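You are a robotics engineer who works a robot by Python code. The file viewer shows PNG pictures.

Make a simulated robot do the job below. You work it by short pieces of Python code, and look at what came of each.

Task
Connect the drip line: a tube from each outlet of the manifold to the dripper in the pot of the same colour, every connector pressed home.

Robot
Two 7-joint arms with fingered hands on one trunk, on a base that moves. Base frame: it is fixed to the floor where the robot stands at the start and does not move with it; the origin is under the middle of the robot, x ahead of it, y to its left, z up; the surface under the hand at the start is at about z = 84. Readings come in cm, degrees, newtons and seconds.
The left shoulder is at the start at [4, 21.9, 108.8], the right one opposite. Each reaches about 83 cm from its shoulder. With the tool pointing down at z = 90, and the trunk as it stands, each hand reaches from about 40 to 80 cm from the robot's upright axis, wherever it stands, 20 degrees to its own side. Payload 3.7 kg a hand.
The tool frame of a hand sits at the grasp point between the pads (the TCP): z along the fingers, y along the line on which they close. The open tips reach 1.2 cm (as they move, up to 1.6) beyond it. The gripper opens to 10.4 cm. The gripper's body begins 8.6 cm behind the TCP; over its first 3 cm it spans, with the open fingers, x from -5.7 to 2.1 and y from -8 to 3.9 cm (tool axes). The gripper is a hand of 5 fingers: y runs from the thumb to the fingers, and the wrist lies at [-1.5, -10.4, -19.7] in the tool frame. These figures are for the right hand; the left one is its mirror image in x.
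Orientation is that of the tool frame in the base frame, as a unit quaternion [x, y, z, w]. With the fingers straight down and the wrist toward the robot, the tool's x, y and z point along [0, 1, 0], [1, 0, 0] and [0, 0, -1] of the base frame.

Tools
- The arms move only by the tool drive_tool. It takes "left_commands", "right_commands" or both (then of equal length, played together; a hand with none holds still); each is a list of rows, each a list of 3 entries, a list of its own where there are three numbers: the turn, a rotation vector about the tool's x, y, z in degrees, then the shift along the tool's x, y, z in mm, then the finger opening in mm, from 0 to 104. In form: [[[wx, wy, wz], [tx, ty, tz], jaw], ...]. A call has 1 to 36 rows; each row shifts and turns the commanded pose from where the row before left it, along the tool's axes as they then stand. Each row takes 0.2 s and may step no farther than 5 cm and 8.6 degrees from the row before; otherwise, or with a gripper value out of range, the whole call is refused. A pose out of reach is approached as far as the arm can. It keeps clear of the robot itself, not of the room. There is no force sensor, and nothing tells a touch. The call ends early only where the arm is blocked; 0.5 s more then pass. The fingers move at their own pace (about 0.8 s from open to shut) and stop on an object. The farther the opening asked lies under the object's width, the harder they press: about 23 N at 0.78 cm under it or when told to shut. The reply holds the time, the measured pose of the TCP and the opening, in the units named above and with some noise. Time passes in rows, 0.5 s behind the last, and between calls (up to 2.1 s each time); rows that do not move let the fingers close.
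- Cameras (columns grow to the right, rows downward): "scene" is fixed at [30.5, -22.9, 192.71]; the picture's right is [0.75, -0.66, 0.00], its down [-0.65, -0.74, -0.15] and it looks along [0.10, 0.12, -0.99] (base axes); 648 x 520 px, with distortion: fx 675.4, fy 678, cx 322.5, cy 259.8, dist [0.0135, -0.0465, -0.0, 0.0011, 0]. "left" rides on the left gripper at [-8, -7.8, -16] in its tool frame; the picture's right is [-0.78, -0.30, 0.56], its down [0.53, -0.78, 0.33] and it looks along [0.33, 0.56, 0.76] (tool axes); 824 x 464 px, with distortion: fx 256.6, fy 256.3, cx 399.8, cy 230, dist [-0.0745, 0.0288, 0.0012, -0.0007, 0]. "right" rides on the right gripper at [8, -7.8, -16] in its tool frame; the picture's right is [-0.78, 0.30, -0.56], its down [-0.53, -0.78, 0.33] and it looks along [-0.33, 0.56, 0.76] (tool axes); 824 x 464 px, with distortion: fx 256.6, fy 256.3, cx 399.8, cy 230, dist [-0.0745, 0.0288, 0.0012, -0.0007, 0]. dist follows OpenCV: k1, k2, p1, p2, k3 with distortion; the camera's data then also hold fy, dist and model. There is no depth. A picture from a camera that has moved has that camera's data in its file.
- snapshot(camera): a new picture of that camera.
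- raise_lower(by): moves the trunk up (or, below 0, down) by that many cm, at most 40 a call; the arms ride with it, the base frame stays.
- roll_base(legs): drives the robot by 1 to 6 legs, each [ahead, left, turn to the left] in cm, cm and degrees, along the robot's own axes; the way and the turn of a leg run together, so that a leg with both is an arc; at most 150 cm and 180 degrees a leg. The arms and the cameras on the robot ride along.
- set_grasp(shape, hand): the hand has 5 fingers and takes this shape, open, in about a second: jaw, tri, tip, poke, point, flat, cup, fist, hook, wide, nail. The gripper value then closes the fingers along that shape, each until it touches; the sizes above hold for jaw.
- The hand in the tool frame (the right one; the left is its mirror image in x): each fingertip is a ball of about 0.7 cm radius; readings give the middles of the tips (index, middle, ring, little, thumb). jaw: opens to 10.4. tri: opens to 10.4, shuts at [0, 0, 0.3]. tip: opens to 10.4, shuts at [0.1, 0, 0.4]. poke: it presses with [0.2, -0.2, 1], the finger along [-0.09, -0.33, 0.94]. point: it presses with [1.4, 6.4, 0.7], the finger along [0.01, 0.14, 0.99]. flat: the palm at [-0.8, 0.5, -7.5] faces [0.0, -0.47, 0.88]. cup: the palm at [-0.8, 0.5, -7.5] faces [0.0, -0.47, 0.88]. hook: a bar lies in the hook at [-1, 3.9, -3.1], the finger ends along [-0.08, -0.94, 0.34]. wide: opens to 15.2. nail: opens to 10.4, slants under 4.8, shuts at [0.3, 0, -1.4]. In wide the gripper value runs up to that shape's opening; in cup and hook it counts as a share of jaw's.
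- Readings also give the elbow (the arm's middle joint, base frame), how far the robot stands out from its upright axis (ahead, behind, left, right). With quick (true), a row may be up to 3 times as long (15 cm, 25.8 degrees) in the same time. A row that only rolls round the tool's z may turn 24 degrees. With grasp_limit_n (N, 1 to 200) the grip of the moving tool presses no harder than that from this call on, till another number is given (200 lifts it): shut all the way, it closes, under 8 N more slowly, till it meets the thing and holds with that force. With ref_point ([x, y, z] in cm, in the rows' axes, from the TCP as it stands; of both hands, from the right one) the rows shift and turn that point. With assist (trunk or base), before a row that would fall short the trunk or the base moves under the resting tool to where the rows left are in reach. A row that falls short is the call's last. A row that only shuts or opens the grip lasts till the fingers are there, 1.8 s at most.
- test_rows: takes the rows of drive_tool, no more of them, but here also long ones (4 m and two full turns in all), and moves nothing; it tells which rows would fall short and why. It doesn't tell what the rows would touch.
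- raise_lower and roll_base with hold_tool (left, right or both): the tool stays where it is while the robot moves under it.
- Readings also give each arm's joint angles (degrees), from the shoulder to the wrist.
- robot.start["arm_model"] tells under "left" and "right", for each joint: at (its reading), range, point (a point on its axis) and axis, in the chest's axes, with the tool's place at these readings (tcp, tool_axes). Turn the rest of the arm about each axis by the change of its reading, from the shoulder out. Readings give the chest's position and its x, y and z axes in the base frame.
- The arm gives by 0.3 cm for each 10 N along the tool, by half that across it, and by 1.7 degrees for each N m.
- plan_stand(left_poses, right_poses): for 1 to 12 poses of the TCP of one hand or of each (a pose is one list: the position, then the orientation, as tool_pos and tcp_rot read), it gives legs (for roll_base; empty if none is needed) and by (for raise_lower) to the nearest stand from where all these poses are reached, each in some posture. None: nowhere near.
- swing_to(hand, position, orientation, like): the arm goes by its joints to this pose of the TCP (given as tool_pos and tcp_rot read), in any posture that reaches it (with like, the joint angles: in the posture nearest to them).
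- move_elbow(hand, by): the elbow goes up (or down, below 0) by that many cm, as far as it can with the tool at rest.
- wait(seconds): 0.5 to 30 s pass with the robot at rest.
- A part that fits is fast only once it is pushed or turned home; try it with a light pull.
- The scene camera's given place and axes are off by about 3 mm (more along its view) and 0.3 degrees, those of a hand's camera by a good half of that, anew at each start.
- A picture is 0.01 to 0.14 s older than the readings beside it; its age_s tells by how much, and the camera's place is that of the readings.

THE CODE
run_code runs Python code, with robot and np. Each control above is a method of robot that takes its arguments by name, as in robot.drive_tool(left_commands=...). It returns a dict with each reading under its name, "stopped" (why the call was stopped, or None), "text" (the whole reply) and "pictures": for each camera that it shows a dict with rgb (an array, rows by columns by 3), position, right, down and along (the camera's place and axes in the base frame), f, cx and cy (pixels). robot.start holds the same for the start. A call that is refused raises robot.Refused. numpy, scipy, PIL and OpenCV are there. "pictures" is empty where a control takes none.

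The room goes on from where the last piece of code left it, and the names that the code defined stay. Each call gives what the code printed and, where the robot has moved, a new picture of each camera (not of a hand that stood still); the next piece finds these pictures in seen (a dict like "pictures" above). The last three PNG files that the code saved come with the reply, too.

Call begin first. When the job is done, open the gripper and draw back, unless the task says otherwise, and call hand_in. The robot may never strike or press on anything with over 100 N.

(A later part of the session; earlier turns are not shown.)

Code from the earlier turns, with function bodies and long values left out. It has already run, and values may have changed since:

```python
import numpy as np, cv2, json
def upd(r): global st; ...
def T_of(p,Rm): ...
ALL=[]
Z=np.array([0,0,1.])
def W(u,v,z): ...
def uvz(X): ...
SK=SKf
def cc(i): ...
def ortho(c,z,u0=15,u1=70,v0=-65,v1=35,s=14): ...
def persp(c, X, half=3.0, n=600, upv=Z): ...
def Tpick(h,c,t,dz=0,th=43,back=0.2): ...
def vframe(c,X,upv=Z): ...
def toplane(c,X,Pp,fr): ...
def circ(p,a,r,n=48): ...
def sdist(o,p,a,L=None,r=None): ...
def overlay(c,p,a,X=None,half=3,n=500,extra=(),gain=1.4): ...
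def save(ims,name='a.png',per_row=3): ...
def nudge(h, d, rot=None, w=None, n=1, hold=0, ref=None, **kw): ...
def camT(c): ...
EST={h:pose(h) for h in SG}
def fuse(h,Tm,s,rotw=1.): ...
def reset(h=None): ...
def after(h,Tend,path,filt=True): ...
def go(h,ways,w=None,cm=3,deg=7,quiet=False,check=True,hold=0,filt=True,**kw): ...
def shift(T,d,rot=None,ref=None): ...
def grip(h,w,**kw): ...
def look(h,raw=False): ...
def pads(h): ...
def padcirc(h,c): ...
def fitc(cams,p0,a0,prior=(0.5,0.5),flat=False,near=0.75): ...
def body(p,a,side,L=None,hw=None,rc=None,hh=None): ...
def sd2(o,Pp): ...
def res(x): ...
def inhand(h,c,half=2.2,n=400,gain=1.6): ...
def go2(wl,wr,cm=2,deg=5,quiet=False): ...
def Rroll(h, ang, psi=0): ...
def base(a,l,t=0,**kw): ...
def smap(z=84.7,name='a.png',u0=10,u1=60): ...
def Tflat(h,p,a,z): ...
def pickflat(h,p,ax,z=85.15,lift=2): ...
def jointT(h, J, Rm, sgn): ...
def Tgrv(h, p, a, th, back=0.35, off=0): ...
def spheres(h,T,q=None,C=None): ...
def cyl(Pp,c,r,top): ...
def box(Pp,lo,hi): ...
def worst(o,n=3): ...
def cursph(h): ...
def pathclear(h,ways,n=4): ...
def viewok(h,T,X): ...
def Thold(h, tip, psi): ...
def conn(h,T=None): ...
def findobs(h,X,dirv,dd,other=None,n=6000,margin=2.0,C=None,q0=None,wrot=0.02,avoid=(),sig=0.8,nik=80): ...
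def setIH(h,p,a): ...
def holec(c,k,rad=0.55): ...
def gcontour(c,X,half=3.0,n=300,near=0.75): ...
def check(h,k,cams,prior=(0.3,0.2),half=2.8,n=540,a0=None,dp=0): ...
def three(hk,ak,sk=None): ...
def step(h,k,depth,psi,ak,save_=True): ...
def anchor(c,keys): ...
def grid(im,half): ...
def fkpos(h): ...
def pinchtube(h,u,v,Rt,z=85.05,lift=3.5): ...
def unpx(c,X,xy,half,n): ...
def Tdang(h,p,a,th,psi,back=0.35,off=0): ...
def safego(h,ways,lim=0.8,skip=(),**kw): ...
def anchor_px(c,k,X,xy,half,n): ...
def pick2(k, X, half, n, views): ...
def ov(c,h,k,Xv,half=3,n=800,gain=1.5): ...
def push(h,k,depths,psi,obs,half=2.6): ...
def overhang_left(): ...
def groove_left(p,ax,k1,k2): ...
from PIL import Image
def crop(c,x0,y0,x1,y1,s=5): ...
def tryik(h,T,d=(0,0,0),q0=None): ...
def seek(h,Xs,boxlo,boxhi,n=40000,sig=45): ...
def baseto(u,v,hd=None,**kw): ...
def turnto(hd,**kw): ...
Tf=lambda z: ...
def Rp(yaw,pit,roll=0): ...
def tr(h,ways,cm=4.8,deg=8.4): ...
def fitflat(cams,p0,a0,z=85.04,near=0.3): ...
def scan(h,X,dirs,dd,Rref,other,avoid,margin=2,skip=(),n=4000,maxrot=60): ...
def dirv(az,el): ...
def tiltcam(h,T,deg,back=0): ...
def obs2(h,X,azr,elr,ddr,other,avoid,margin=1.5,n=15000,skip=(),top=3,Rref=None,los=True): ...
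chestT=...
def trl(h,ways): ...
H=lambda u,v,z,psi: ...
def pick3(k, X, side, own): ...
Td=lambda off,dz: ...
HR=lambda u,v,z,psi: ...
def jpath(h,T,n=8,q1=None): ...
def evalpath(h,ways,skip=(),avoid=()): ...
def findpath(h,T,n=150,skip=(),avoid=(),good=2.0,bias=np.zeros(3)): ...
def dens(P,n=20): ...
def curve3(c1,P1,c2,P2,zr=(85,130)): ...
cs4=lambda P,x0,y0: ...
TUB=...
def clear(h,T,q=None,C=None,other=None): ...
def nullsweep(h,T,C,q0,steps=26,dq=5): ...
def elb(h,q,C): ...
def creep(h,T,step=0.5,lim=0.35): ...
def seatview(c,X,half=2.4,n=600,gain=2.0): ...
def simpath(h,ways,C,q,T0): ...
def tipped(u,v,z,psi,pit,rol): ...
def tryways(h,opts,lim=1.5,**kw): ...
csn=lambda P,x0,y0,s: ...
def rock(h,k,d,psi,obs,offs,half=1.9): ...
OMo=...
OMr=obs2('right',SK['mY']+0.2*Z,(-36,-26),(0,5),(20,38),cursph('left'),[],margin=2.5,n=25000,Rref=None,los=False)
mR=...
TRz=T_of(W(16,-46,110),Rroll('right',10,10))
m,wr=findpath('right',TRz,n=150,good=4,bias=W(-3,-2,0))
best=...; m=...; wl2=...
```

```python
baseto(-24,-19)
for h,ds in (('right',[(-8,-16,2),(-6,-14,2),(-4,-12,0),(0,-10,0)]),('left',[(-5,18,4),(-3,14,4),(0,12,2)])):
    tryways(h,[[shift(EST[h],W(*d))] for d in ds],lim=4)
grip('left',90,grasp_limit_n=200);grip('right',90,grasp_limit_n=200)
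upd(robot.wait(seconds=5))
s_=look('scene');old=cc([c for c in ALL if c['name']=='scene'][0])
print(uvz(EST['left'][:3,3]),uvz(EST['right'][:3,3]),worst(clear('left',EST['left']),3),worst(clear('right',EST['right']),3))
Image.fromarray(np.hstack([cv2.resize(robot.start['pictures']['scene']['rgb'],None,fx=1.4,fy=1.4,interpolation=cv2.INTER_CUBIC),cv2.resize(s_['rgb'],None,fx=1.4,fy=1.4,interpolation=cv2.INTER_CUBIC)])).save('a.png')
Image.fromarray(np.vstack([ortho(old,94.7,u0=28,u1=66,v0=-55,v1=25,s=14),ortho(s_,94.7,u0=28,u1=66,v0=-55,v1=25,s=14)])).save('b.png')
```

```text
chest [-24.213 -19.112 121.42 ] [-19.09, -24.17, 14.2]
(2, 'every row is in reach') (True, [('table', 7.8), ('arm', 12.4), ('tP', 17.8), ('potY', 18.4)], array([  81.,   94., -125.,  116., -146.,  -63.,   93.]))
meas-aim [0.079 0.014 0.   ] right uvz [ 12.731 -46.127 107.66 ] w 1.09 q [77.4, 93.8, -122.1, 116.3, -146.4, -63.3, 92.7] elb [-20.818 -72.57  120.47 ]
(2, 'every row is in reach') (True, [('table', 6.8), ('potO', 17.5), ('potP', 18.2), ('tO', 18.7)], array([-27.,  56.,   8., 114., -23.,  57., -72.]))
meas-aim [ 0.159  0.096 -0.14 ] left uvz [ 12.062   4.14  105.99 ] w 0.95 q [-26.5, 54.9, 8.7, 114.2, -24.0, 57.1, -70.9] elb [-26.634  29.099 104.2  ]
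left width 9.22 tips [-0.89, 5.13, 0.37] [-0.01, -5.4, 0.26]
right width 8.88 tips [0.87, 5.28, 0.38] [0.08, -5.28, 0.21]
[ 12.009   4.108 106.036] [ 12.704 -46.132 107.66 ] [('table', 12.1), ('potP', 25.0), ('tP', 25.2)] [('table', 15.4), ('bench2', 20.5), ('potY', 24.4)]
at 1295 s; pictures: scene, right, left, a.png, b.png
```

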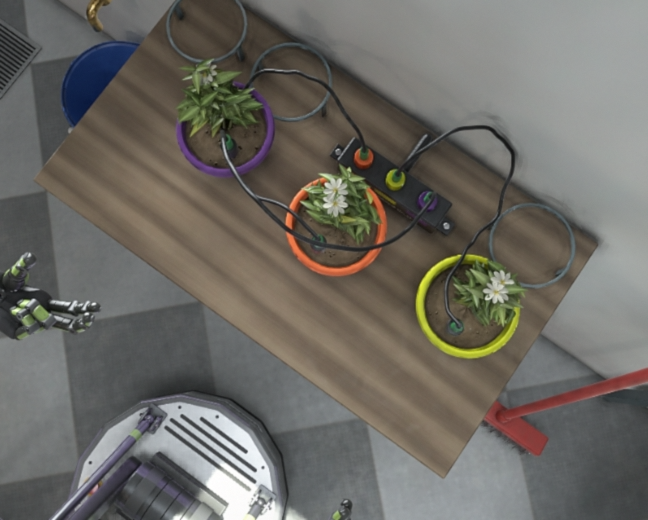

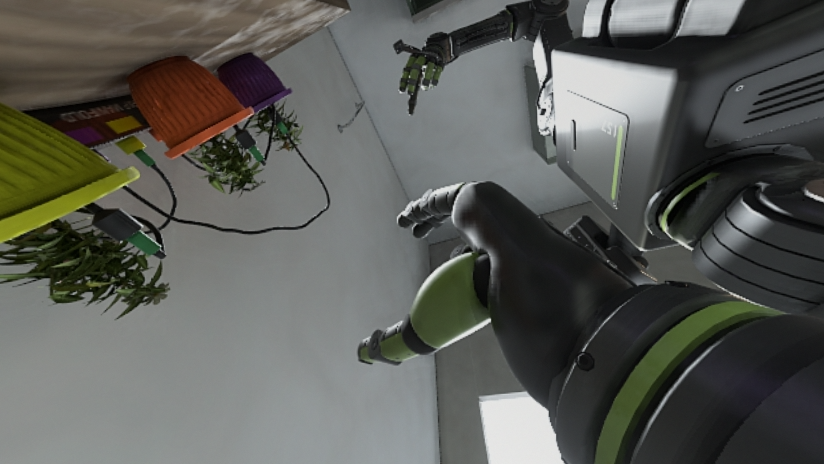

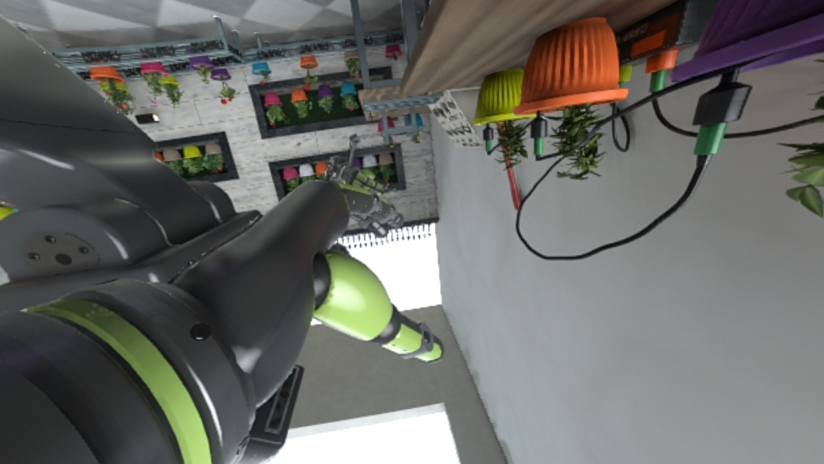

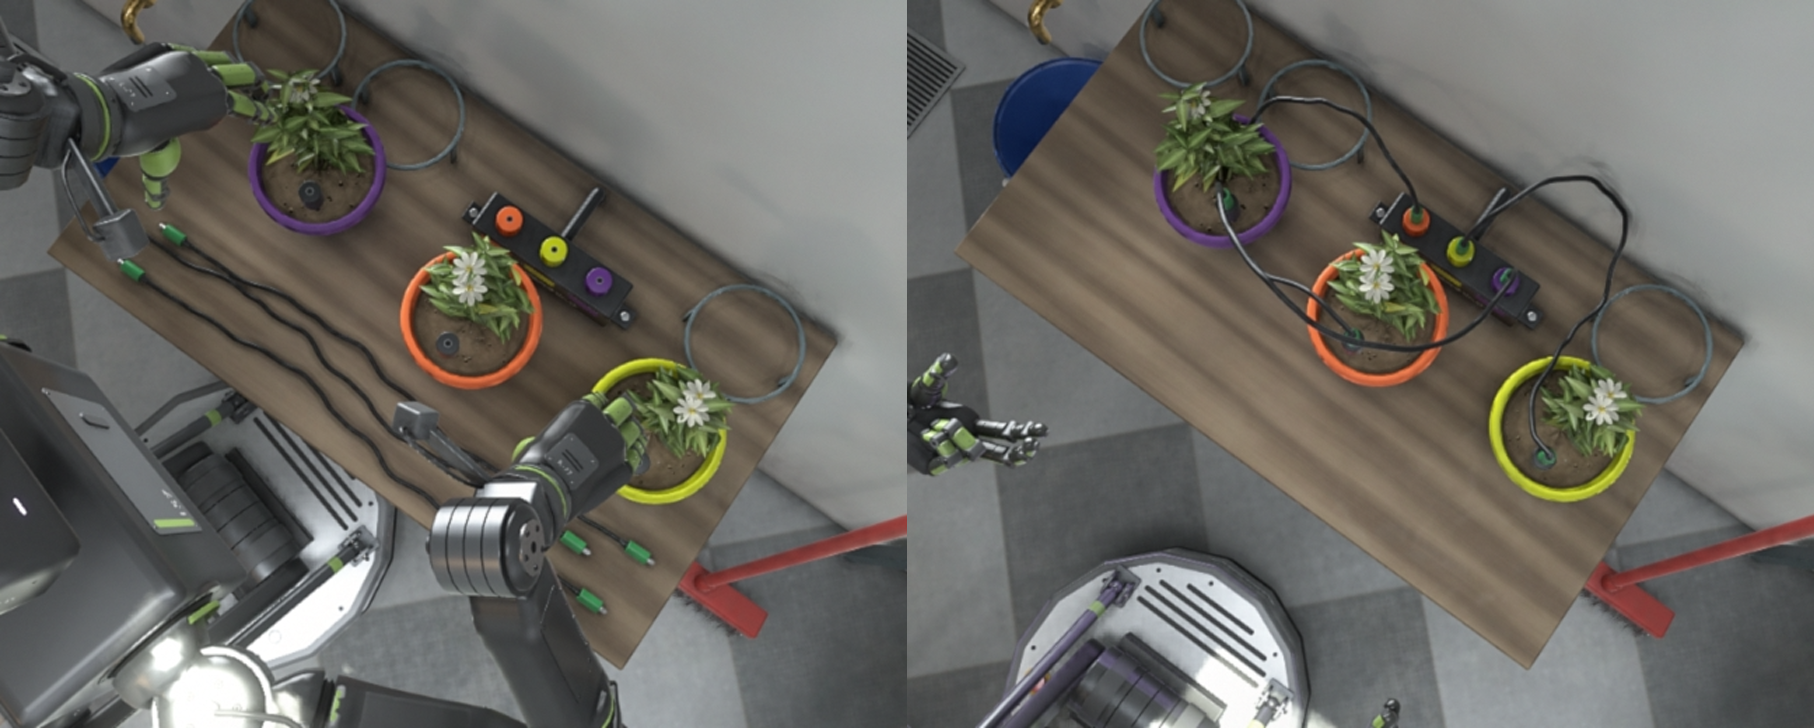

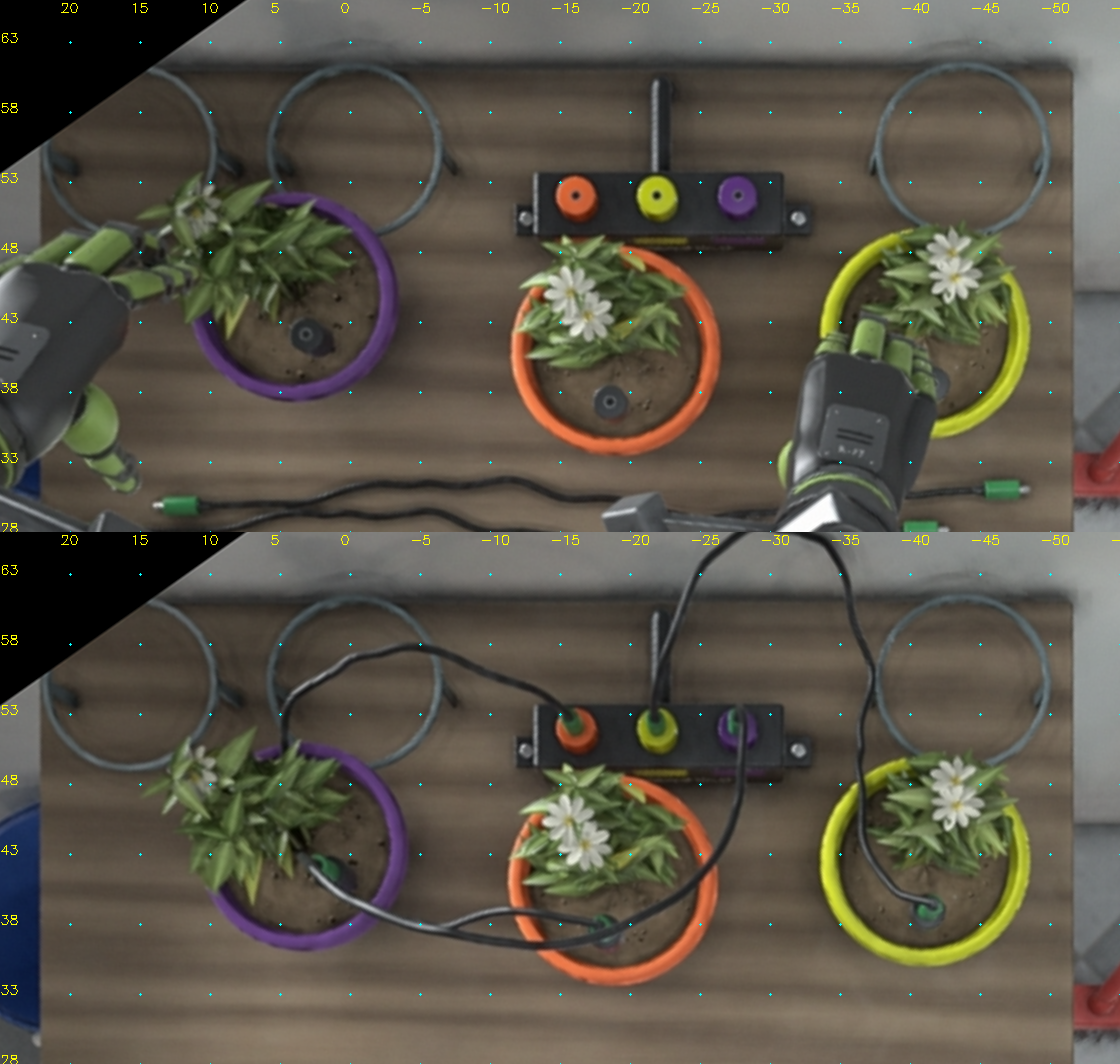

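Request:
hand_in()

```text
Handed in.
```

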